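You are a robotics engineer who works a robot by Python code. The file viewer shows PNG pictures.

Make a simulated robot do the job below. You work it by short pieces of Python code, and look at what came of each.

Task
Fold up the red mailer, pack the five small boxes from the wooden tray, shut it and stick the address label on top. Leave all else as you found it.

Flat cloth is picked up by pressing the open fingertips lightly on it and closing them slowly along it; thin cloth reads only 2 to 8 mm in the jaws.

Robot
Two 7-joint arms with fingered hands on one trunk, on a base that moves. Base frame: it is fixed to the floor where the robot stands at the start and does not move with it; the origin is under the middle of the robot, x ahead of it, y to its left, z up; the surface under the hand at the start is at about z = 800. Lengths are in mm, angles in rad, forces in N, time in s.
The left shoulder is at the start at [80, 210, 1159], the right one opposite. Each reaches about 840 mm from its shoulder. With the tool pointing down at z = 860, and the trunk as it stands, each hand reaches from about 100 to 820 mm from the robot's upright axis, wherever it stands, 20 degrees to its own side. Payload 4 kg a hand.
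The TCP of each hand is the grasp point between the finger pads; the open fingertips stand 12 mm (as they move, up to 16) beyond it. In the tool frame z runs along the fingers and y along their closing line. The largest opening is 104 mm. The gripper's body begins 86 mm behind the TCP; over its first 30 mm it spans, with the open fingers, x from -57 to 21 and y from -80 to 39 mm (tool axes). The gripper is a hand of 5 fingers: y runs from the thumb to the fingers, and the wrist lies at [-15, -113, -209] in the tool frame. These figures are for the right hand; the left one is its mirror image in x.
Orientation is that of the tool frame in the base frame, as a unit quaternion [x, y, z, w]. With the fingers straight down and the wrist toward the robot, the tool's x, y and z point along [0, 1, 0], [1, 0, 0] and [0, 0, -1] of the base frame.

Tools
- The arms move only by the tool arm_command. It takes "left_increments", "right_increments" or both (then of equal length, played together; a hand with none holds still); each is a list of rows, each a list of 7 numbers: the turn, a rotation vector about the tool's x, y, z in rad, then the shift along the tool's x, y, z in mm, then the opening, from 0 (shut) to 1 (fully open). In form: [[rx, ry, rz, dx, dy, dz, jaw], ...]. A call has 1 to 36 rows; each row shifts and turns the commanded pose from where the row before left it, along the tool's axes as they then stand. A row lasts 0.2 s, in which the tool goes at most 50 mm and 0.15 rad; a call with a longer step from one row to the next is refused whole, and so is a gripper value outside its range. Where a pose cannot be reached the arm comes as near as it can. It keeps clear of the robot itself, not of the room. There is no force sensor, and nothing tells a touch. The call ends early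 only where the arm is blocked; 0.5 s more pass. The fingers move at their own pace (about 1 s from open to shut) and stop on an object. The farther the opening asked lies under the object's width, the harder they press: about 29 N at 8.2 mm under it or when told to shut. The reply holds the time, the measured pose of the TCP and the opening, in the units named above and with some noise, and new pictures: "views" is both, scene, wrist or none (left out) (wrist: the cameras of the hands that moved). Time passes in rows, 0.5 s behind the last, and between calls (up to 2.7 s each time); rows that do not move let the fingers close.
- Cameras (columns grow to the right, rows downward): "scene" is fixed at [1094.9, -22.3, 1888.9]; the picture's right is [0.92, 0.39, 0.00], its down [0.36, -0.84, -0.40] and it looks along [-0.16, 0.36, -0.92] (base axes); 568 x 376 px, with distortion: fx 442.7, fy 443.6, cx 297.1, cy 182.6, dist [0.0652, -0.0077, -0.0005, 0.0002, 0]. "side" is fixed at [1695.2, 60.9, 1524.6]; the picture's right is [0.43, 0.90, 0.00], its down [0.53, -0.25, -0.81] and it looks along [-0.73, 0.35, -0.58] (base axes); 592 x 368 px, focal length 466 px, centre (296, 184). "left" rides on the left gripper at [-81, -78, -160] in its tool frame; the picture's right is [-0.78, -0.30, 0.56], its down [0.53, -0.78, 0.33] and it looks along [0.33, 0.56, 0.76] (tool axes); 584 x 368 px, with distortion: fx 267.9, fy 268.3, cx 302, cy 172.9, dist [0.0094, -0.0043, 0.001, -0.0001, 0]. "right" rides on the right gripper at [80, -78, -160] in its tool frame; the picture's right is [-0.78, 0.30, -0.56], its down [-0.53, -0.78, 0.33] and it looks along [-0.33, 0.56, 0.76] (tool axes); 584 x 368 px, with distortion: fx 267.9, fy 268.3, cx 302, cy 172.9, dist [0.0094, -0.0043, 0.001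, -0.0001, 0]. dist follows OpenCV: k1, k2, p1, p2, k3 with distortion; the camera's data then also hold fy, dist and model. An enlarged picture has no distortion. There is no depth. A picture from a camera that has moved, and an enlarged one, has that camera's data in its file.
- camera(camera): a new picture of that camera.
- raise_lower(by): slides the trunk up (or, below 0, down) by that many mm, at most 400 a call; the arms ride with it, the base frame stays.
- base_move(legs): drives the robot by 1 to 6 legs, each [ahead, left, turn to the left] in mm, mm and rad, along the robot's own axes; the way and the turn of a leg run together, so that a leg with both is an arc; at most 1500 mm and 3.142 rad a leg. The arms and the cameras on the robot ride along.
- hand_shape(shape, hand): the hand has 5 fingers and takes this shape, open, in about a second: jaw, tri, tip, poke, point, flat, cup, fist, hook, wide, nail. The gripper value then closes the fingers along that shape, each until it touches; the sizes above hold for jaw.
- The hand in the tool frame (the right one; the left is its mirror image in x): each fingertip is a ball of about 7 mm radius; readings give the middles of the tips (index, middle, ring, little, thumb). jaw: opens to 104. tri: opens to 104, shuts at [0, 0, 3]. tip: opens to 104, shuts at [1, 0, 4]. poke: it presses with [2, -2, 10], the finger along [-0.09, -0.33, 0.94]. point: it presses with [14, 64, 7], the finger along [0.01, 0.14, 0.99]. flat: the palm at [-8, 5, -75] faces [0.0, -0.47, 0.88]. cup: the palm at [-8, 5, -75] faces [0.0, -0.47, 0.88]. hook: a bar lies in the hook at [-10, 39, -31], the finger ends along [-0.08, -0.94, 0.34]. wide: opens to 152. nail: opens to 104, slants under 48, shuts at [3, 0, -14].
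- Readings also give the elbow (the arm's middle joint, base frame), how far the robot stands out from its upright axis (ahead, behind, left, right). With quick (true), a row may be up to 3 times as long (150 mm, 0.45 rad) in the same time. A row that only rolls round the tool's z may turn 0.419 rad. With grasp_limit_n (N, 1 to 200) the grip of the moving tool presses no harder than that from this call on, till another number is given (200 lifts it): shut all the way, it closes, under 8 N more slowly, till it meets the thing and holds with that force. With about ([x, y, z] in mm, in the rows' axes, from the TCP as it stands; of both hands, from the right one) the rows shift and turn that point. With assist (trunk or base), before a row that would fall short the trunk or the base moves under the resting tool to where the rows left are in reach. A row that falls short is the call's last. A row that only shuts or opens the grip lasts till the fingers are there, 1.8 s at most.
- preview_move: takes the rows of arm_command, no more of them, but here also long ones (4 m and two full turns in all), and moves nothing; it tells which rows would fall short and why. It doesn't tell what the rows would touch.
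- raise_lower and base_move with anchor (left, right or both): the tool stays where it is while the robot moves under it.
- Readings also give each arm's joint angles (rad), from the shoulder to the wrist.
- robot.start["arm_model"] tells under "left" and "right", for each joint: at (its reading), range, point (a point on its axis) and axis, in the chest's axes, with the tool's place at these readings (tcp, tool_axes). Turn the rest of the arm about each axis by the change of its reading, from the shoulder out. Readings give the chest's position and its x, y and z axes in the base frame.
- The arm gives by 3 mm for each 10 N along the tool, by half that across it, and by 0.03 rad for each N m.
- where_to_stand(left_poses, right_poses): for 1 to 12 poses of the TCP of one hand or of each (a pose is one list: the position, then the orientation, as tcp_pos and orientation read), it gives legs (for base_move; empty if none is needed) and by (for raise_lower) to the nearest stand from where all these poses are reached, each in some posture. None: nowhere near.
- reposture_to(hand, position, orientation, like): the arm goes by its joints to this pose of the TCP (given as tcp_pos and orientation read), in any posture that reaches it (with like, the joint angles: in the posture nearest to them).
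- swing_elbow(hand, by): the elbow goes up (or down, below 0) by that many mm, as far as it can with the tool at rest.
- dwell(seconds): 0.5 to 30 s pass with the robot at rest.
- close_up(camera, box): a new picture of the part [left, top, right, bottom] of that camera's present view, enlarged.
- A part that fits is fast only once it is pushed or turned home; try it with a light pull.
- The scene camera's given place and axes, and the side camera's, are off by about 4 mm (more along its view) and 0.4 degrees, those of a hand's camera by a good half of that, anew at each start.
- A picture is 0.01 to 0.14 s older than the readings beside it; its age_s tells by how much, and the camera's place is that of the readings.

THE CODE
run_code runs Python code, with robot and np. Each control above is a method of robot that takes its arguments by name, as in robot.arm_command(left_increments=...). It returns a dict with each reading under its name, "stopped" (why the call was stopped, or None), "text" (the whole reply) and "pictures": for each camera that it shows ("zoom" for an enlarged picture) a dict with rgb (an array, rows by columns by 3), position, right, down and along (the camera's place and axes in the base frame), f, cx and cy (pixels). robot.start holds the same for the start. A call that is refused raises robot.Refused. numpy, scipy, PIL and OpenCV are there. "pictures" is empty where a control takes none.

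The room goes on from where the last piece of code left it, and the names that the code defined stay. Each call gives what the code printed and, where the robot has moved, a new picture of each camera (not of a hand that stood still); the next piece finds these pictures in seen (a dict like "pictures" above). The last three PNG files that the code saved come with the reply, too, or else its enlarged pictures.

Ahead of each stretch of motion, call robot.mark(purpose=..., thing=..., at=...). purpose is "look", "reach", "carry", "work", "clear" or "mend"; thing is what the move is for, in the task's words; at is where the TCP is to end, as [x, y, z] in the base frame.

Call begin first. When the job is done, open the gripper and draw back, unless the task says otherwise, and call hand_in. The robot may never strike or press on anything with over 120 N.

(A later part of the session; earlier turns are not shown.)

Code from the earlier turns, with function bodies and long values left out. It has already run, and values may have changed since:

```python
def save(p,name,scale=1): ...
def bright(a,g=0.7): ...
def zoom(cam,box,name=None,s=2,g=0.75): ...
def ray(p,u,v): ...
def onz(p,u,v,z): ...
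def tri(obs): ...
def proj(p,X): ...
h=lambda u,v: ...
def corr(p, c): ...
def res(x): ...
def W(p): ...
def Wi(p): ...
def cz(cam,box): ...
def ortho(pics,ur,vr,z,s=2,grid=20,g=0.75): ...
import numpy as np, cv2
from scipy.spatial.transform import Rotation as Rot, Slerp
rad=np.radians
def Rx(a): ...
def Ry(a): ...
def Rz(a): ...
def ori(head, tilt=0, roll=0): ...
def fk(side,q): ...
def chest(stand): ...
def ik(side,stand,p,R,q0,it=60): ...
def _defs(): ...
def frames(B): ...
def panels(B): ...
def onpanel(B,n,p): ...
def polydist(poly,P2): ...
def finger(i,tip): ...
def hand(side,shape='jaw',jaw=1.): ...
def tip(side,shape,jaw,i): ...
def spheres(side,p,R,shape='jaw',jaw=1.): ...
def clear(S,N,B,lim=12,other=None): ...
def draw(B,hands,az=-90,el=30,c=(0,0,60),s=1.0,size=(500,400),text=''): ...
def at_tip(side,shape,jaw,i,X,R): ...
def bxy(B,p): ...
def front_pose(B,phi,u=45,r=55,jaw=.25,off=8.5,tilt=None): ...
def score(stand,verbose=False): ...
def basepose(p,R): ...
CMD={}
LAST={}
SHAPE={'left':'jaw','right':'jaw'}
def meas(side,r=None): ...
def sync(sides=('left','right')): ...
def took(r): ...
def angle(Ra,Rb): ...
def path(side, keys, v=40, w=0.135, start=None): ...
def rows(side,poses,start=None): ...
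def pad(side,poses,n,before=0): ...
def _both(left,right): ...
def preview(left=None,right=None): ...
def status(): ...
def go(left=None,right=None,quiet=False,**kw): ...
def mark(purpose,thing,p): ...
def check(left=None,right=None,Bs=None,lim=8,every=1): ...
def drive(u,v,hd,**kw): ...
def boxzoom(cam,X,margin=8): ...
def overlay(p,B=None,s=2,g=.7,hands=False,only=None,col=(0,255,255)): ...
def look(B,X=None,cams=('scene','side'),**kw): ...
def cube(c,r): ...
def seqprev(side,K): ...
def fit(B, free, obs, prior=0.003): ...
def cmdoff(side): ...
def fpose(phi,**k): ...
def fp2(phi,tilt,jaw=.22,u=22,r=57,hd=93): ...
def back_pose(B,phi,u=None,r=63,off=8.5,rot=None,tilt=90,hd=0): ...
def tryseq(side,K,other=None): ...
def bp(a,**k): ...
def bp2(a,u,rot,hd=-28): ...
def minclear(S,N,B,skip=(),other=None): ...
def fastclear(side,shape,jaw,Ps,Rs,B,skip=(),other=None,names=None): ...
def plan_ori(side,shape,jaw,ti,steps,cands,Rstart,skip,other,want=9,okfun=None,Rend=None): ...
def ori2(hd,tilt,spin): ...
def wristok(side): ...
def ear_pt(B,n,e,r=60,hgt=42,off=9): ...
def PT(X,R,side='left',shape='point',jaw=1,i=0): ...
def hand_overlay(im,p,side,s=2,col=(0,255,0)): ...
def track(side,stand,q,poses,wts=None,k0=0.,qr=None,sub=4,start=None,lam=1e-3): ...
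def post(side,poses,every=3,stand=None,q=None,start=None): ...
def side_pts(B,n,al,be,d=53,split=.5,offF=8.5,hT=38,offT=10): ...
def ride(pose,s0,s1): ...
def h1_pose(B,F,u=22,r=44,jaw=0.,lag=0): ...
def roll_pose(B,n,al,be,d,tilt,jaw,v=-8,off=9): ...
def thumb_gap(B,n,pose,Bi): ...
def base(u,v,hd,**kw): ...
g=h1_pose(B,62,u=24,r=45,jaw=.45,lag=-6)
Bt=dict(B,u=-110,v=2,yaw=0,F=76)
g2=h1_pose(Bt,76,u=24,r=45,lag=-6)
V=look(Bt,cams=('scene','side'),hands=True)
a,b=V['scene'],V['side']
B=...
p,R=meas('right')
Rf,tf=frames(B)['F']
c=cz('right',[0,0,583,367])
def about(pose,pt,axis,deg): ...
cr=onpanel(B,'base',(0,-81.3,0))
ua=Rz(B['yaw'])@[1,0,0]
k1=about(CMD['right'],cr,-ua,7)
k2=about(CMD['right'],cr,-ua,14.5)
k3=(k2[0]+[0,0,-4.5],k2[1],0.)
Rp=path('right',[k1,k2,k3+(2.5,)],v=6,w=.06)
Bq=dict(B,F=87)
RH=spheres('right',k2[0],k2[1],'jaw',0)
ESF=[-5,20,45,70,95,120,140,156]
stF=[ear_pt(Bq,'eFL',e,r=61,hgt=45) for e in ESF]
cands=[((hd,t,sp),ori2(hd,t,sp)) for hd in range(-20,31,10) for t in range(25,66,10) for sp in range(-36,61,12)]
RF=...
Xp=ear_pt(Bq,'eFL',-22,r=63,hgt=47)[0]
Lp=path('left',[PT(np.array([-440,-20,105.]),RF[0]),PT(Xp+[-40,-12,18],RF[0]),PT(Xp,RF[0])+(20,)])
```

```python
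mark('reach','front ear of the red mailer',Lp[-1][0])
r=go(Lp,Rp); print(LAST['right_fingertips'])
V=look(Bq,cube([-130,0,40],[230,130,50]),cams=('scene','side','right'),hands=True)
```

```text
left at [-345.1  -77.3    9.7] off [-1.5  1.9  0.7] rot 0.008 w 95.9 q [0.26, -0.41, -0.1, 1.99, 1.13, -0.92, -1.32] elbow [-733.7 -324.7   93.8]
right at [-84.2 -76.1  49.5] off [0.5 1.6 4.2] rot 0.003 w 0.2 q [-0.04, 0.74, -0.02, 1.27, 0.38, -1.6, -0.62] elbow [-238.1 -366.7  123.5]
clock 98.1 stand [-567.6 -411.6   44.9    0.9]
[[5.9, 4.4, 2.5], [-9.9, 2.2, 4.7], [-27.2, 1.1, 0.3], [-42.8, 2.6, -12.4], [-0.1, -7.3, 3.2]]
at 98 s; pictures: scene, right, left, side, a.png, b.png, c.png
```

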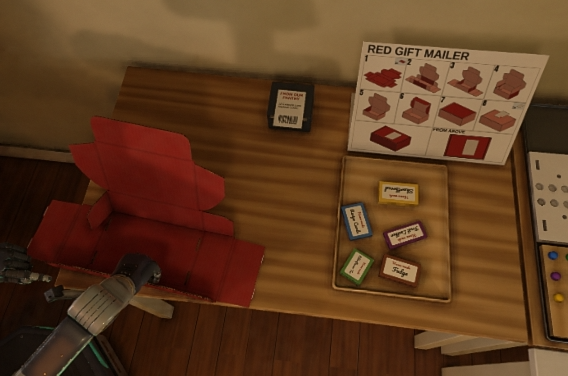

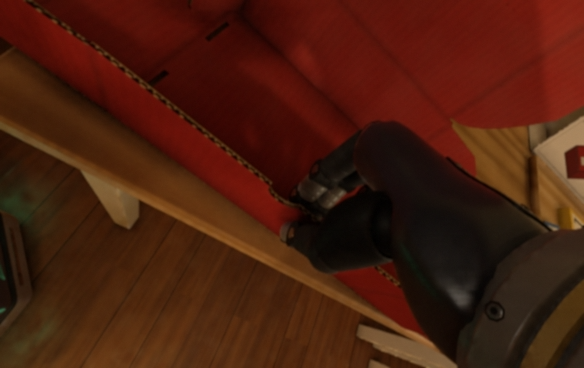

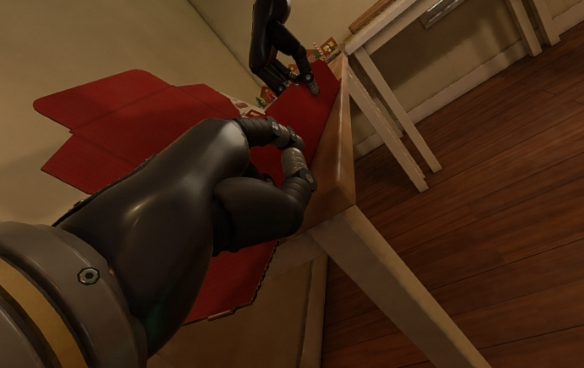

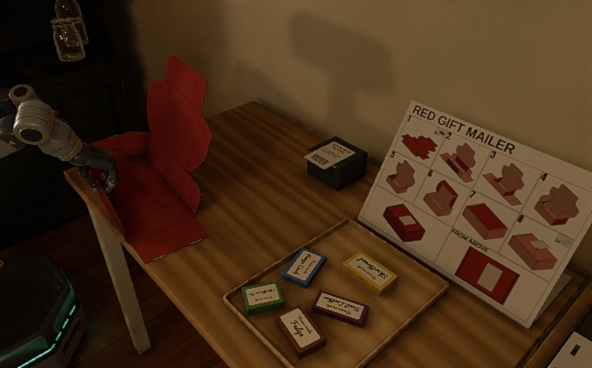

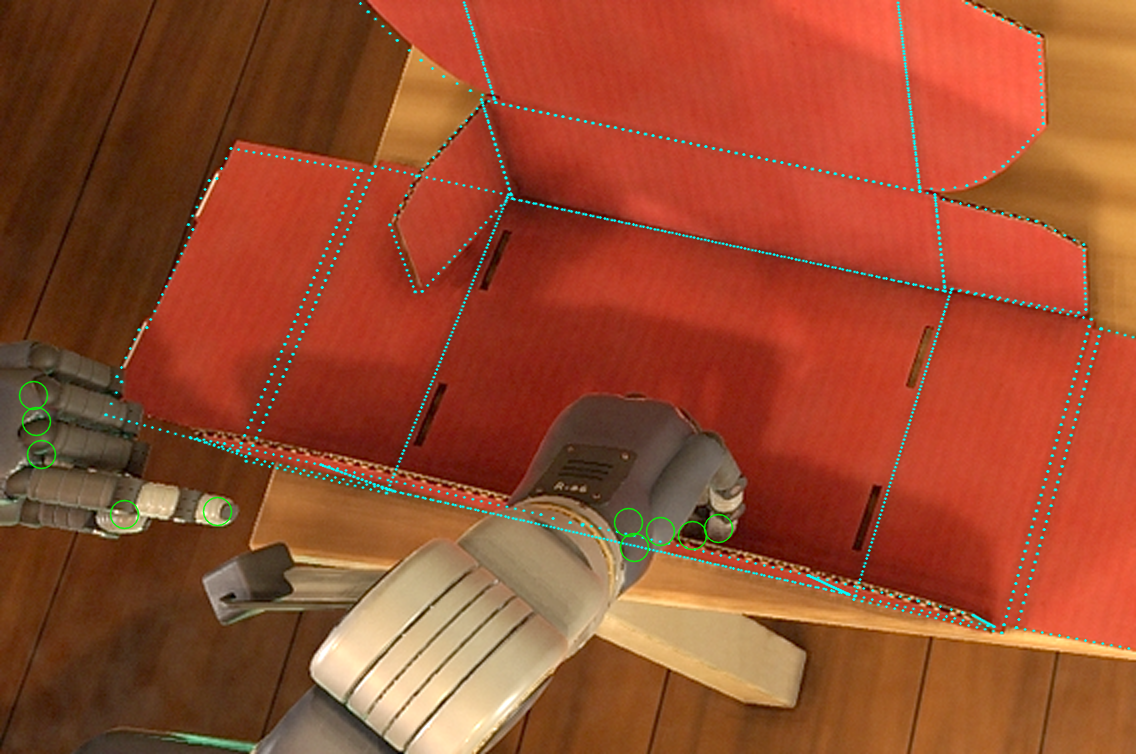

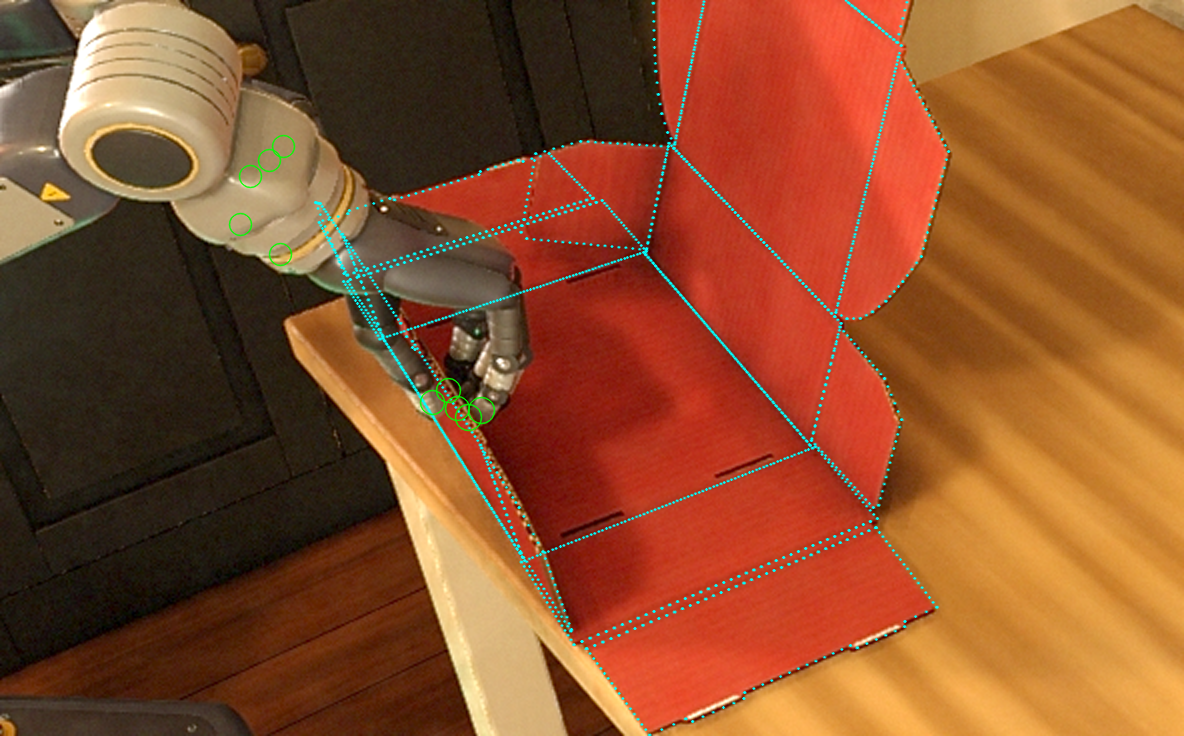

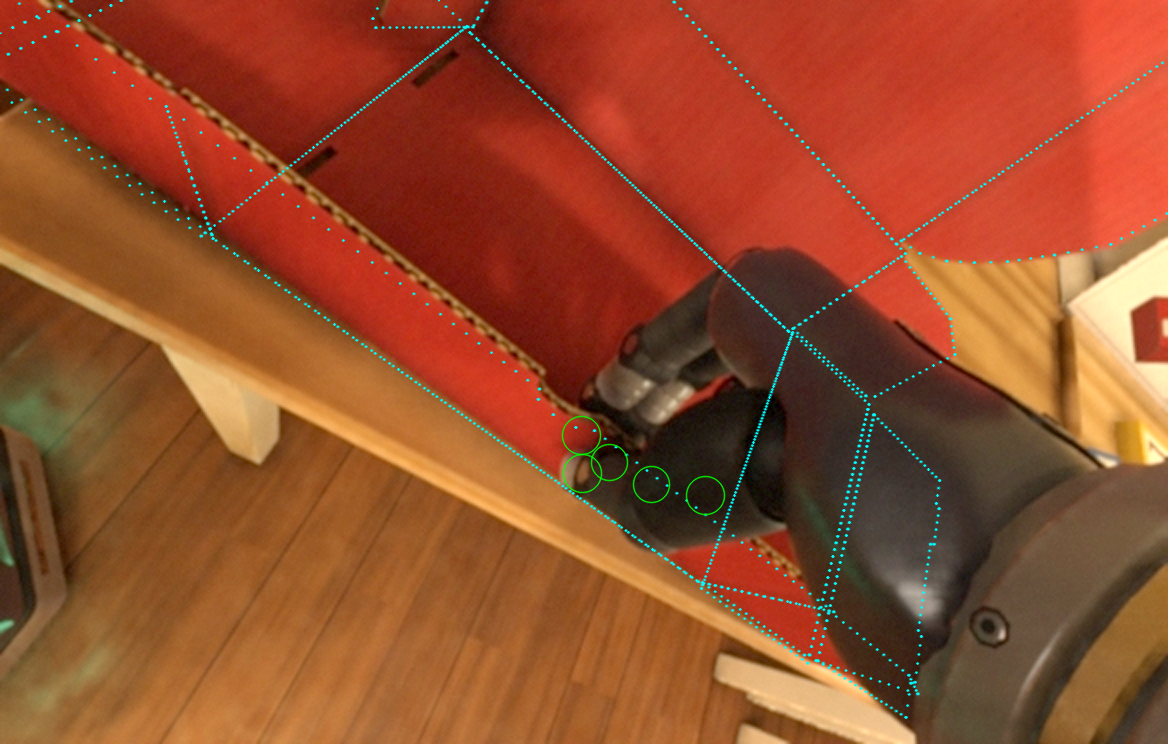

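```python
B=dict(B,u=B['u']+.7,v=B['v']+1.5,yaw=B['yaw']-.6,F=88.5,z=0,rx=0)
stF=[ear_pt(B,'eFL',e,r=61,hgt=44) for e in ESF]
Lp=path('left',[PT(X,R)+(14,) for (X,Bi),R in zip(stF,RF)]); Lp+=[Lp[-1]]*2
post('left',Lp,4); preview(Lp,None)
mark('work','front ear of the red mailer',Lp[-1][0])
r=go(Lp,None); print(LAST['left_fingertips'],LAST['right_fingertips'])
V=look(dict(B,eFL=152),cube([-130,0,40],[230,130,50]),cams=('scene','side','right'),hands=True)
```

```text
left 0 [0.27, -0.36, -0.06, 1.95, 1.15, -0.98, -1.32] elbow [-722. -317.   87.] wrist [-559.  -65.  114.] err 0.0
  left 4 [0.29, -0.18, -0.01, 1.84, 1.15, -1.06, -1.28] elbow [-694. -273.   69.] wrist [-550.  -14.  115.] err 0.0
  left 8 [0.25, -0.02, -0.07, 1.7, 1.1, -0.99, -1.2] elbow [-674. -230.   61.] wrist [-505.   12.  115.] err 0.0
  left 12 [0.15, 0.04, -0.16, 1.65, 1.02, -0.83, -1.08] elbow [-666. -213.   60.] wrist [-456.   -6.  115.] err 0.0
  left 16 [0.16, 0.14, -0.17, 1.57, 1.08, -0.94, -1.27] elbow [-649. -190.   61.] wrist [-437.   15.  120.] err 0.0
17 rows: every row is in reach
left at [-227.9   -7.1   11.5] off [-1.   2.2  0.6] rot 0.005 w 95.9 q [0.15, 0.13, -0.17, 1.59, 1.07, -0.94, -1.25] elbow [-652.4 -186.4   58.9]
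right at [-84.8 -75.9  49.9] off [-0.1  1.7  4.6] rot 0.007 w 0.2 q [-0.04, 0.74, -0.02, 1.28, 0.38, -1.6, -0.62] elbow [-240.2 -364.6  126.4]
clock 101.7 stand [-567.6 -411.6   44.9    0.9]
[[-13.8, 63.4, 0.6], [9.5, -6.6, -56.5], [25.0, -9.8, -62.0], [36.7, -9.6, -66.8], [-18.2, 30.9, -27.4]] [[4.5, 4.6, 3.6], [-9.9, 2.2, 4.7], [-27.2, -1.1, -0.4], [-42.8, 2.6, -12.4], [0.7, -8.0, 2.8]]
at 102 s; pictures: scene, left, side, a.png, b.png, c.png
```

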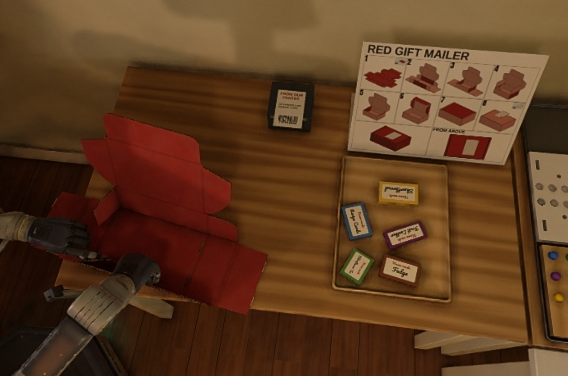

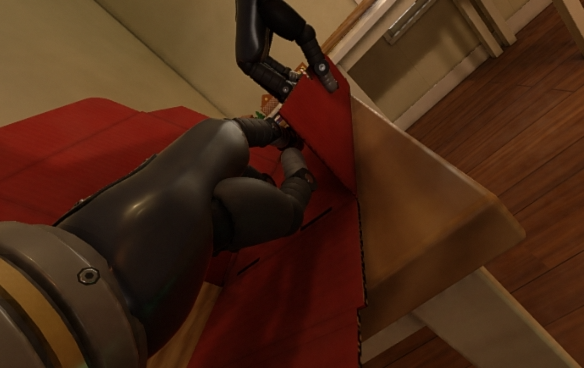

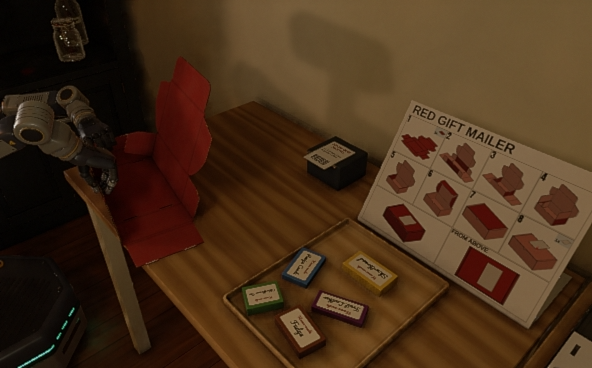

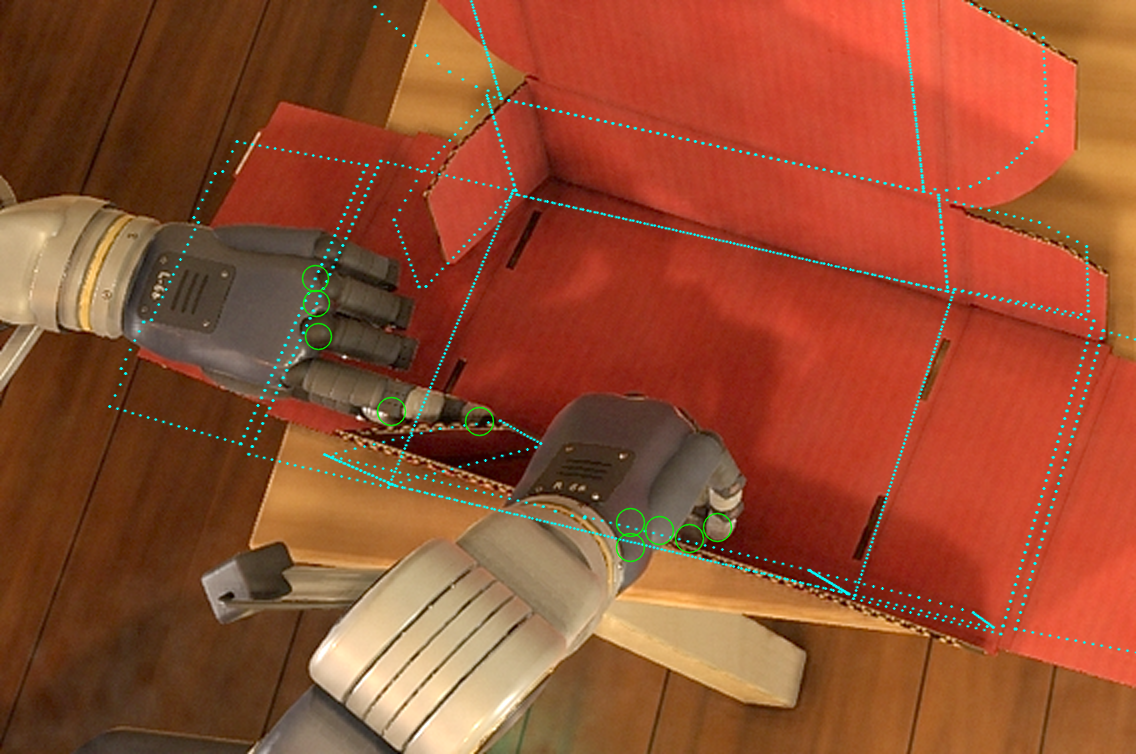

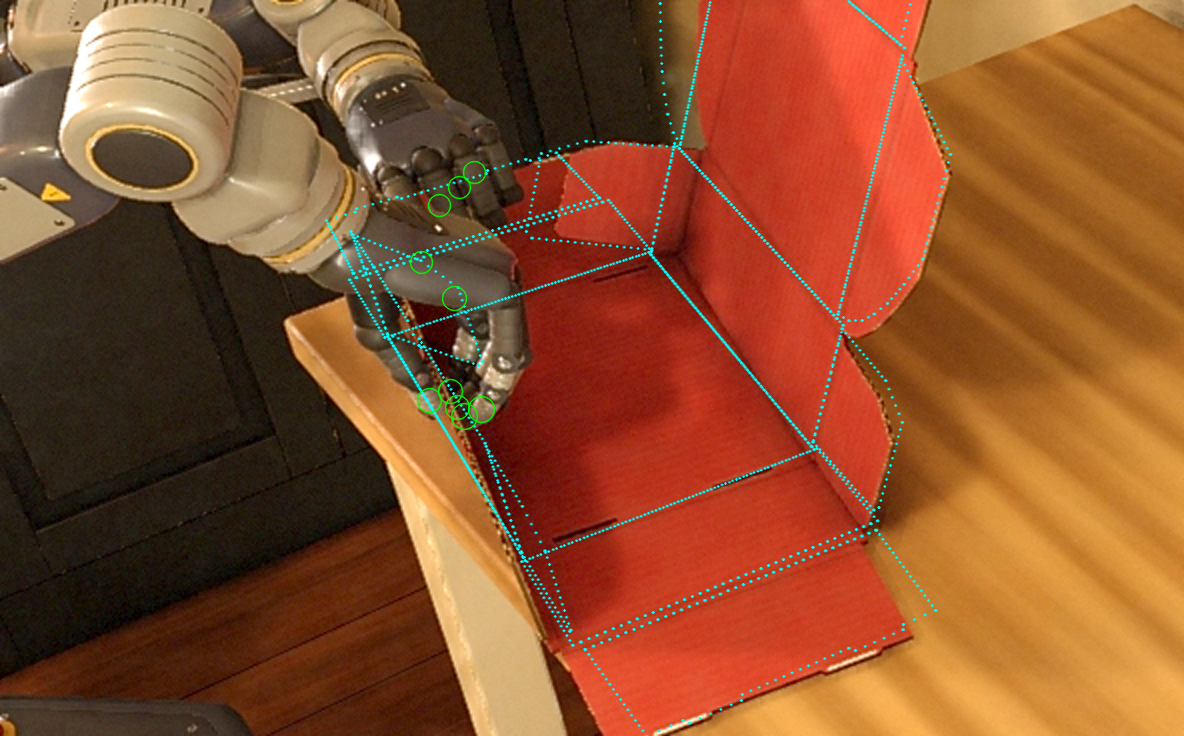

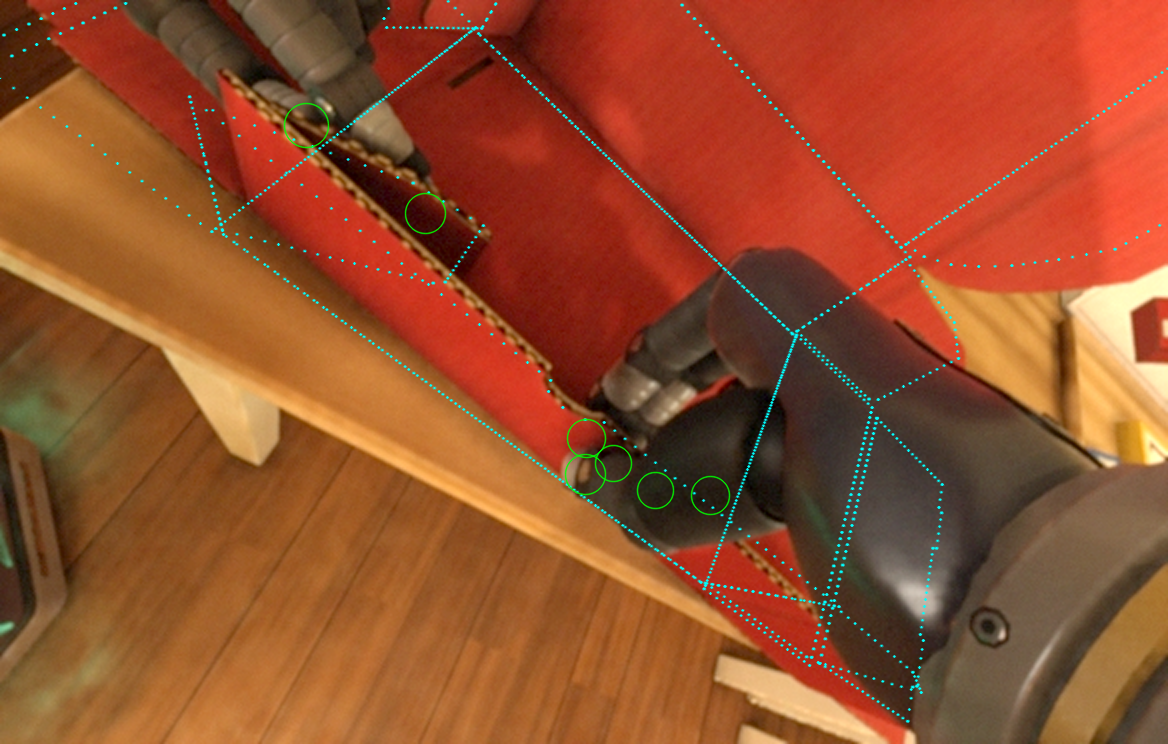

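```python
a,b=V['scene'],V['side']
B=fit(dict(B,yaw=-11),['u','v','yaw','F','B','eBL'],[(a,'base',(119,60,1.5),(947,340)),(a,'base',(119,-60,1.5),(858,558)),(a,'base',(-119,26.5,1.5),(510,268)),(a,'base',(-119,60,1.5),(538,212)),(a,'base',(-119,-26.5,1.5),(463,360)),(a,'iL',(-284,76,1.5),(282,102)),
(a,'F',(-122.3,-158),(336,432)),(a,'eBR',(199.5,141),(1107,273)),(a,'eBL',(-199.5,141),(427,195)),(a,'eBL',(-199.5,88.5),(444,259)),(a,'wR',(182,287),(1077,63)),(b,'iR',(284,76,1.5),(911,636)),(b,'wR',(182,287),(947,172)),(V['right'],'F',(-122.3,-158),(222,72))],prior=.03)
R2=RF[0]
keys=[PT(ear_pt(B,'eFL',e,r=r_,hgt=hg)[0],R)+(16,) for e,r_,hg,R in[(135,61,45,RF[-2]),(105,62,47,R2),(78,66,52,R2)]]
keys+=[PT(bxy(B,[-215,-20,85]),ori2(6,45,0))+(35,),(bxy(B,[-350,-25,35]),ori2(0,70,0),1)]
Lp=path('left',keys)
check(Lp[6:],None,dict(B,eFL=85),lim=10); post('left',Lp,4); print(clear(*spheres('left',*Lp[-1][:2],'jaw',1),B,30))
mark('reach','side wall of the red mailer',Lp[-1][0])
r=go(Lp,None)
r=took(robot.hand_shape(shape='jaw',hand='left')); SHAPE['left']='jaw'
V=look(dict(B,eFL=88),cube([-170,20,40],[230,130,50]),cams=('scene','side','left'),hands=True)
```

```text
{'u': -92.7, 'v': 11.5, 'yaw': -11.5, 'F': 85.4, 'B': 67.7, 'eBL': 80.9} res mm [0.3 1.3 0.5 0.5 0.3 1.3 0.7 0.6 1.2 1.3 1.2 1.2 2.1 1.7]
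  left 0 [0.15, 0.1, -0.15, 1.6, 1.05, -0.88, -1.15] elbow [-655. -198.   60.] wrist [-445.    9.  119.] err 0.0
  left 4 [0.25, 0.04, -0.07, 1.67, 1.09, -1.0, -1.16] elbow [-664. -214.   60.] wrist [-495.   27.  125.] err 0.0
  left 8 [0.52, 0.11, 0.17, 1.4, 1.59, -1.61, -1.62] elbow [-652. -196.   60.] wrist [-623.  103.   64.] err 0.0
  left 10 [0.62, 0.18, 0.25, 1.12, 1.75, -1.9, -1.77] elbow [-649. -175.   62.] wrist [-668.  118.    0.] err 0.0
{}
left at [-440.2   57.6   33.5] off [ 0.5  1.  -1.5] rot 0.004 w 95.9 q [0.6, 0.16, 0.26, 1.14, 1.76, -1.89, -1.77] elbow [-652.  -175.2   59.4]
right at [-84.8 -75.7  49.9] off [-0.1  1.9  4.6] rot 0.005 w 0.2 q [-0.04, 0.74, -0.02, 1.28, 0.38, -1.6, -0.62] elbow [-240.2 -364.6  126.4]
clock 104.8 stand [-567.6 -411.6   44.9   -0.6]
at 108 s; pictures: scene, left, side, a.png, b.png, c.png
```

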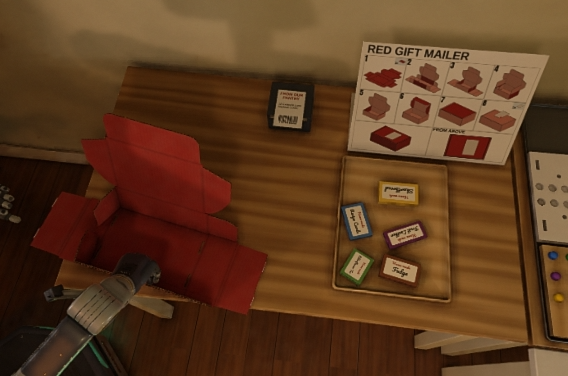

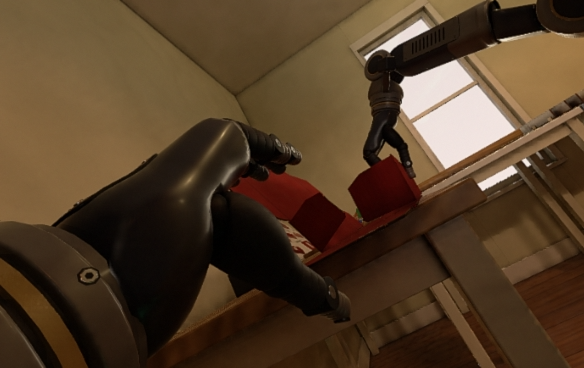

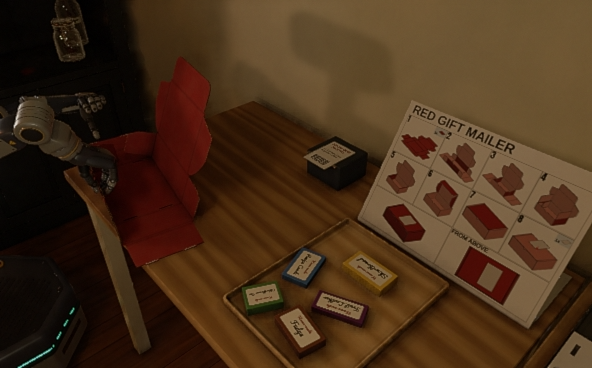

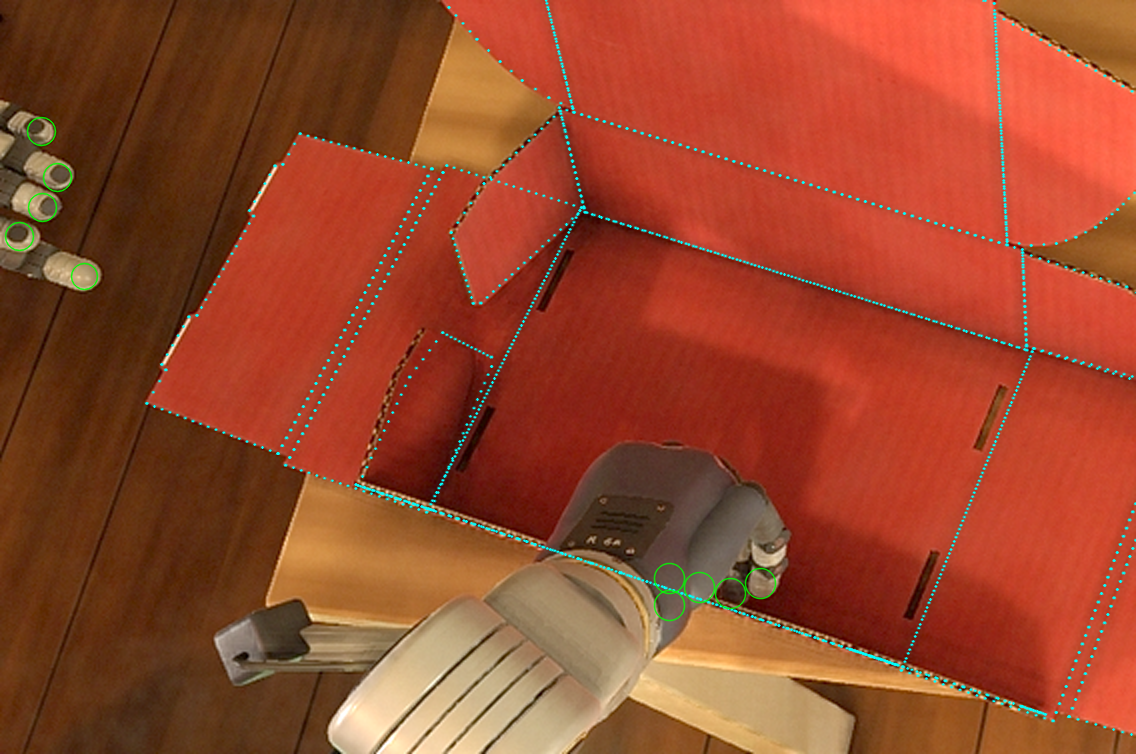

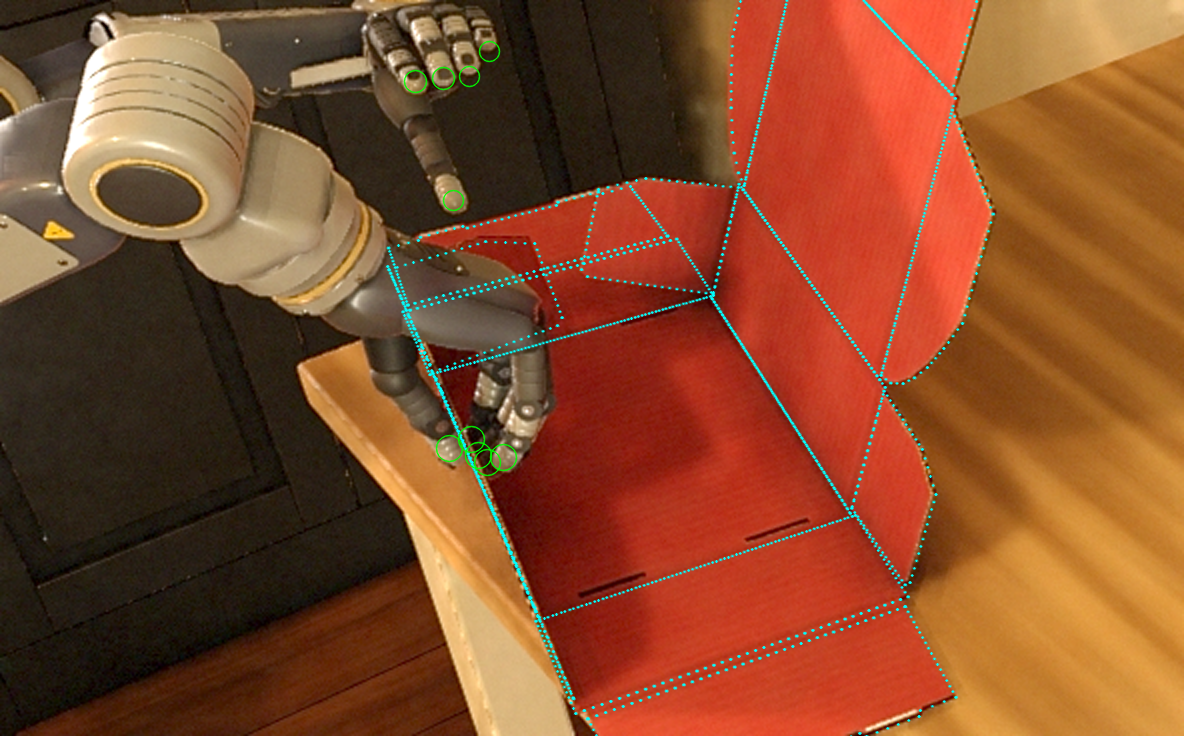

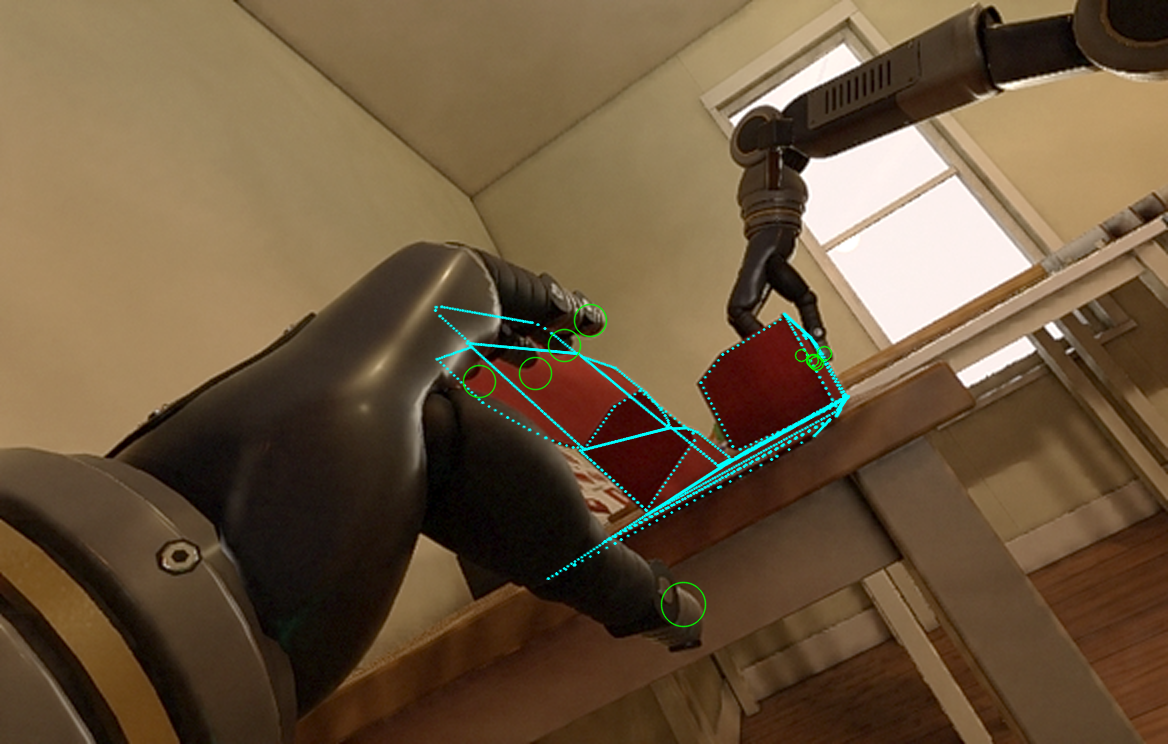

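```python
B['eFL']=81
def roll_pose(B,n,al,be,d,tilt,jaw,v=-8,off=9,hd=0,split=.5):
    side='left' if n=='L' else 'right'; Fg,Th,Bi=side_pts(B,n,al,be,d,offF=off,split=split); R=ori(B['yaw']+(hd if n=='L' else 180-hd),tilt)
    t=tip(side,'jaw',jaw,1); t[0]=0
    return (Fg+Rz(B['yaw'])@[0,v,0]-R@t,R,jaw),Bi
PH1=[(-10,0,48,80,.8,10),(0,0,48,80,.8,10),(20,4,50,84,.8,9),(40,9,52,86,.75,7),(60,13,53,84,.7,4),(76,16,53,78,.7,2),(88,21,53,70,.75,0)]
RH=spheres('right',*meas('right'),'jaw',0); RP=[]
for al,be,d,tl,j,hd in PH1:
    ps,Bi=roll_pose(B,'L',al,be,d,tl,j,v=-20,hd=hd); RP.append(ps); Bi=dict(Bi,eFL=90,eBL=90) if al>45 else Bi; print(al,be,ps[0],thumb_gap(B,'L',ps,Bi),clear(*spheres('left',ps[0],ps[1],'jaw',j),Bi if al>=0 else B,10,RH))
dn=Rz(B['yaw'])@[-1,0,0]
keys=[(RP[0][0]+dn*72+[0,0,45],RP[0][1],.85,35),(RP[0][0]+dn*48+[0,0,2],RP[0][1],.8,25),RP[0]+(25,)]+[k+(20,) for k in RP[1:]]
Lp=path('left',keys); n0=len(path('left',keys[:3])); check(Lp[:n0],None,B,lim=10); post('left',Lp,4); preview(Lp,None)
```

```text
-10 0 [-357.4   42.6  -77.4] (167, np.float64(90.7)) {'iL': (6.7, 'middle2')}
0 0 [-360.9   43.3  -54.7] (150, np.float64(95.4)) {'iL': (-8.0, 'middle2')}
20 4 [-353.9   42.6   -5.5] (112, np.float64(90.9)) {'iL': (-2.9, 'middle2')}
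40 9 [-329.3   38.2   43.4] (83, np.float64(66.5)) {'iL': (0.5, 'indextip')}
60 13 [-291.9   30.9   79.6] (67, np.float64(39.1)) {'iL': (0.7, 'indextip')}
76 16 [-258.2   24.2   94.5] (59, np.float64(23.1)) {'iL': (0.9, 'middletip')}
88 21 [-231.7   19.3   96.3] (51, np.float64(14.7)) {'iL': (0.5, 'middletip')}
5 left [-358.    42.7  -77.4] {'iL': (6.9, 'middle2')}
  left 0 [0.6, 0.17, 0.27, 0.94, 1.8, -1.88, -1.96] elbow [-648. -178.   60.] wrist [-664.   99.  -56.] err 0.0
  left 4 [0.51, 0.33, 0.26, 0.35, 1.82, -1.87, -2.43] elbow [-632. -134.   69.] wrist [-607.   68. -152.] err 0.0
  left 8 [0.31, 0.2, 0.29, 0.71, 2.02, -1.74, -2.24] elbow [-635. -176.   61.] wrist [-579.   66. -109.] err 0.0
  left 12 [0.19, 0.15, 0.26, 0.98, 2.16, -1.6, -2.1] elbow [-641. -191.   60.] wrist [-543.   70.  -53.] err 0.0
  left 16 [0.11, 0.18, 0.18, 1.18, 2.08, -1.36, -1.93] elbow [-634. -184.   60.] wrist [-490.   76.   18.] err 0.0
  left 18 [0.09, 0.24, 0.12, 1.26, 1.89, -1.23, -1.76] elbow [-624. -171.   63.] wrist [-460.   81.   61.] err 0.0
19 rows: every row is in reach
at 110 s; pictures: scene, side
```

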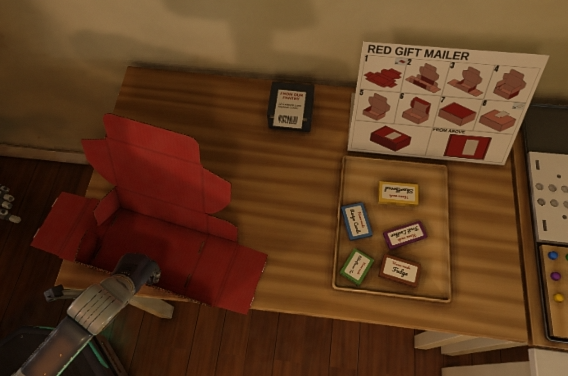

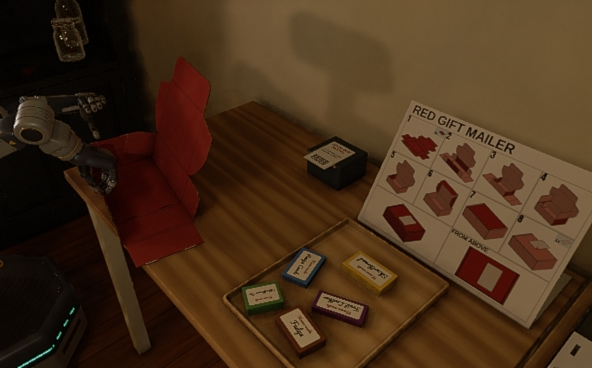

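```python
Rp=path('right',[(CMD['right'][0]+[0,0,-2.5],CMD['right'][1],0.)],v=1.3)
preview(Lp,Rp)
mark('work','side wall of the red mailer',Lp[-1][0])
r=go(Lp,Rp); print(LAST['left_fingertips'],LAST['right_fingertips'])
V=look(dict(B,eFL=90,eBL=90,sL=88,pL=10,iL=10),cube([-190,30,60],[150,130,90]),cams=('scene','side','left'),hands=True)
```

```text
19 rows: every row is in reach
left at [-231.2   21.1   95.5] off [ 0.5  1.8 -0.8] rot 0.002 w 76.4 q [0.06, 0.23, 0.14, 1.28, 1.88, -1.23, -1.76] elbow [-626.3 -170.4   61. ]
right at [-83.3 -74.9  48.4] off [1.4 2.7 5.6] rot 0.008 w 0.2 q [-0.04, 0.74, -0.02, 1.28, 0.38, -1.59, -0.62] elbow [-240.2 -364.6  126.4]
clock 116.7 stand [-567.6 -411.6   44.9   -0.5]
[[-5.3, 47.0, 3.7], [11.1, 45.4, 3.7], [27.1, 45.8, 0.1], [42.1, 44.3, -13.4], [0.4, -46.5, 3.3]] [[7.8, 5.5, 3.4], [-9.9, 2.2, 4.7], [-27.6, -1.1, 0.3], [-42.8, 2.6, -12.4], [0.1, -7.5, 3.3]]
at 117 s; pictures: scene, left, side, a.png, b.png, c.png
```

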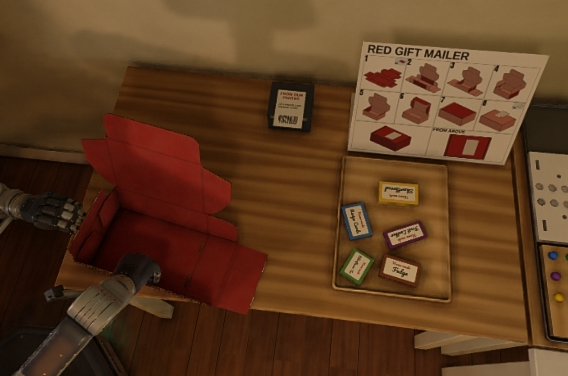

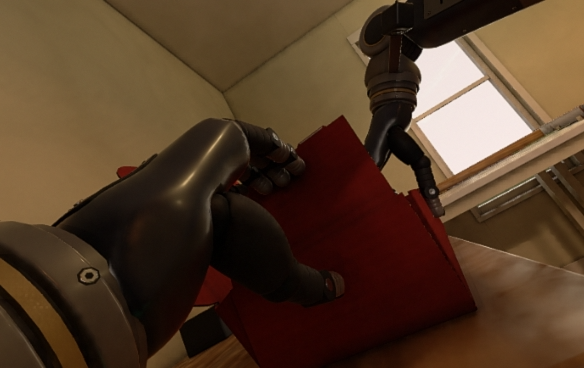

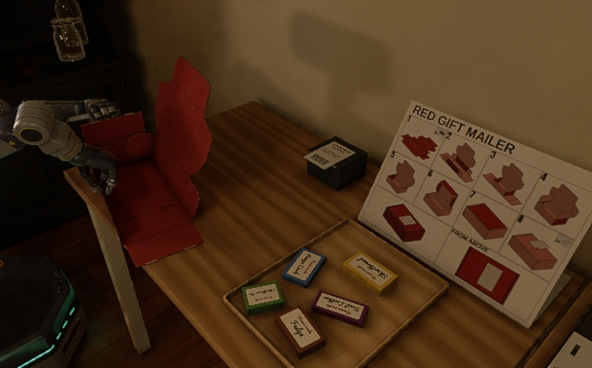

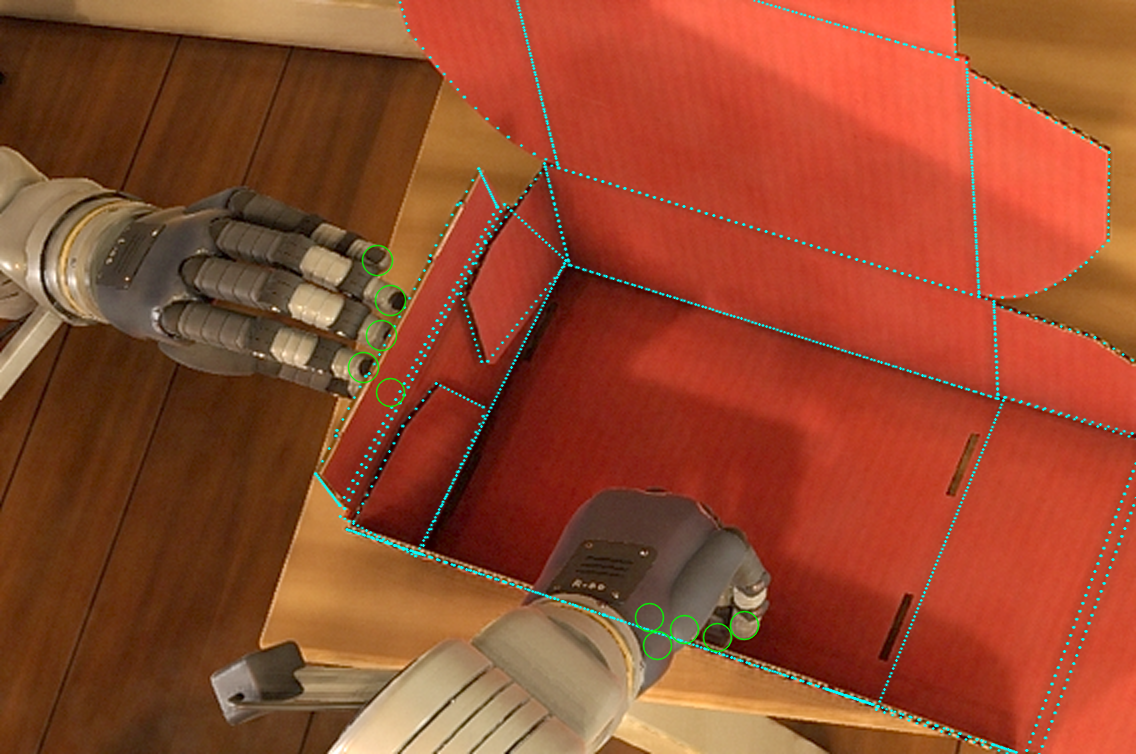

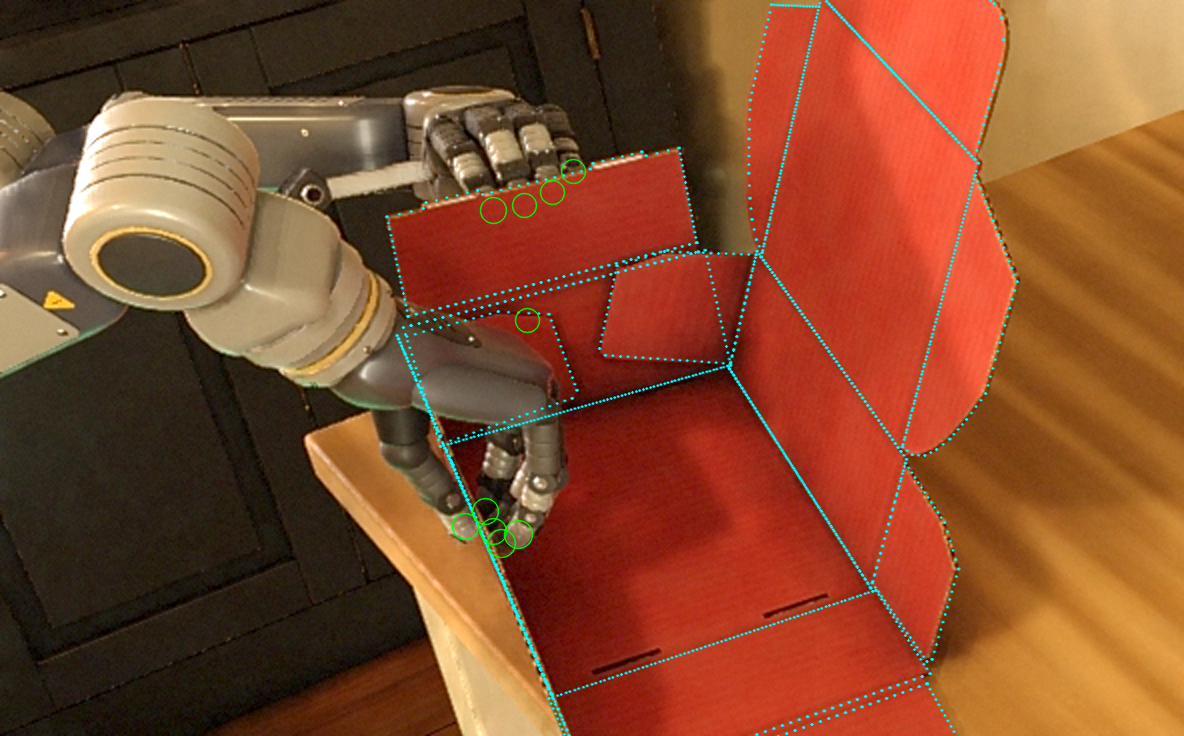

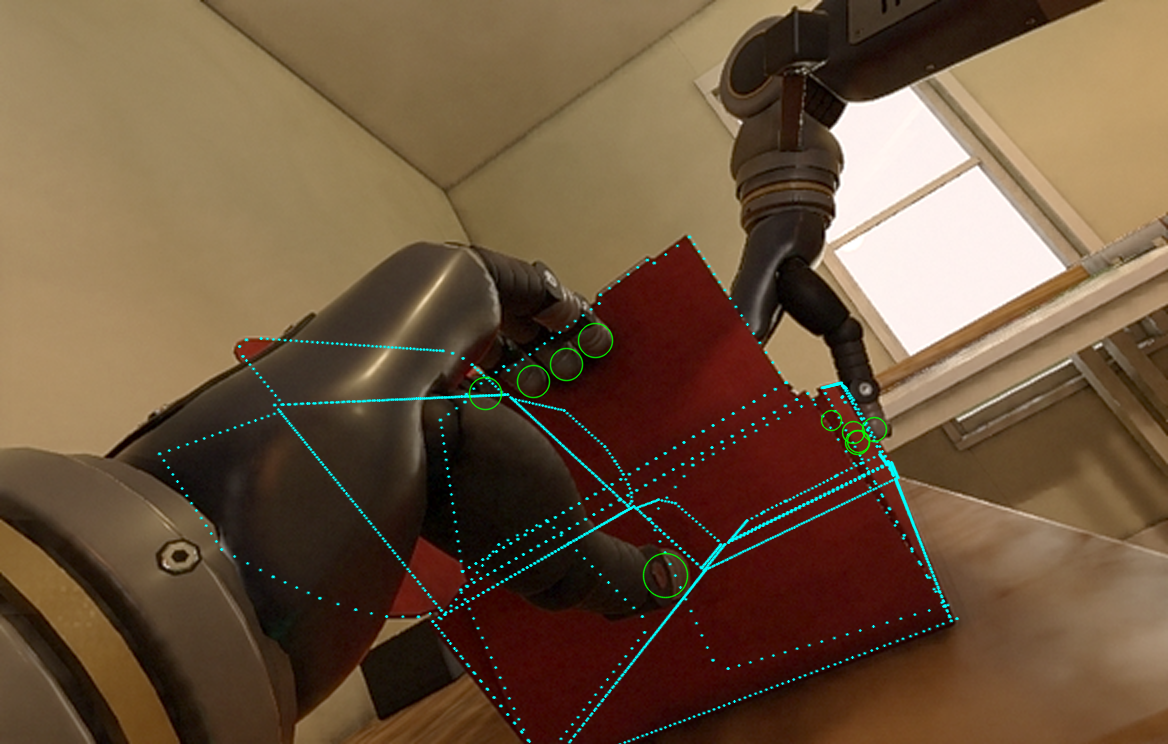

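```python
B.update(eFL=90,eBL=90)
PH2=[(87,46,53,58,.8,-18),(82,76,52,46,.74,-15),(80,98,50,38,.65,-12),(83,115,49,28,.54,-10)]
RP=[]
for al,be,d,tl,j,v in PH2:
    ps,Bi=roll_pose(B,'L',al,be,d,tl,j,v=v); RP.append(ps); print(al,be,ps[0],thumb_gap(B,'L',ps,Bi),clear(*spheres('left',ps[0],ps[1],'jaw',j),Bi,10,RH))
Lp=path('left',RP,v=12,w=.09); post('left',Lp,4); preview(Lp,None)
mark('work','side wall of the red mailer',Lp[-1][0])
r=go(Lp,None); print(LAST['left_fingertips'],LAST['right_fingertips'])
V=look(dict(B,B=80,sL=83,pL=57,iL=58),cube([-190,30,60],[120,120,70]),cams=('scene','side','left'),hands=True)
```

```text
87 46 [-220.5   19.    90.5] (47, np.float64(13.4)) {'iL': (0.5, 'middletip')}
82 76 [-215.7   21.1   81.5] (48, np.float64(11.3)) {'iL': (0.5, 'middletip')}
80 98 [-212.3   23.5   71.4] (46, np.float64(8.0)) {'sL': (9.5, 'thumbtip'), 'iL': (0.5, 'middletip')}
83 115 [-205.6   24.2   62.7] (44, np.float64(3.3)) {'sL': (4.8, 'thumbtip'), 'iL': (0.5, 'middletip')}
  left 0 [0.08, 0.25, 0.13, 1.31, 1.78, -1.2, -1.67] elbow [-622. -169.   63.] wrist [-456.   81.   79.] err 0.0
  left 4 [0.1, 0.31, 0.05, 1.44, 1.35, -1.17, -1.32] elbow [-612. -152.   68.] wrist [-438.   81.  143.] err 0.0
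  left 8 [0.08, 0.44, -0.05, 1.45, 0.97, -1.25, -1.01] elbow [-588. -124.   80.] wrist [-397.   78.  194.] err 0.0
9 rows: every row is in reach
left at [-207.    25.6   70.5] off [-1.3  1.4  7.8] rot 0.019 w 56.6 q [0.12, 0.44, -0.1, 1.48, 0.99, -1.22, -1.0] elbow [-596.2 -118.2   80.8]
right at [-84.2 -77.   48.6] off [0.5 0.6 5.8] rot 0.012 w 0.2 q [-0.04, 0.73, -0.02, 1.27, 0.38, -1.59, -0.63] elbow [-238.5 -367.6  123.4]
clock 119.0 stand [-567.6 -411.6   44.9    1.5]
[[-6.3, 34.7, 2.5], [11.4, 36.2, 4.0], [27.1, 36.5, 0.4], [42.9, 37.6, -11.8], [0.1, -37.1, 3.4]] [[10.6, 7.5, 4.5], [-8.6, 4.1, 3.9], [-27.4, 0.6, 0.0], [-42.8, 2.6, -12.4], [0.6, -7.5, 1.1]]
at 119 s; pictures: scene, left, side, a.png, b.png, c.png
```

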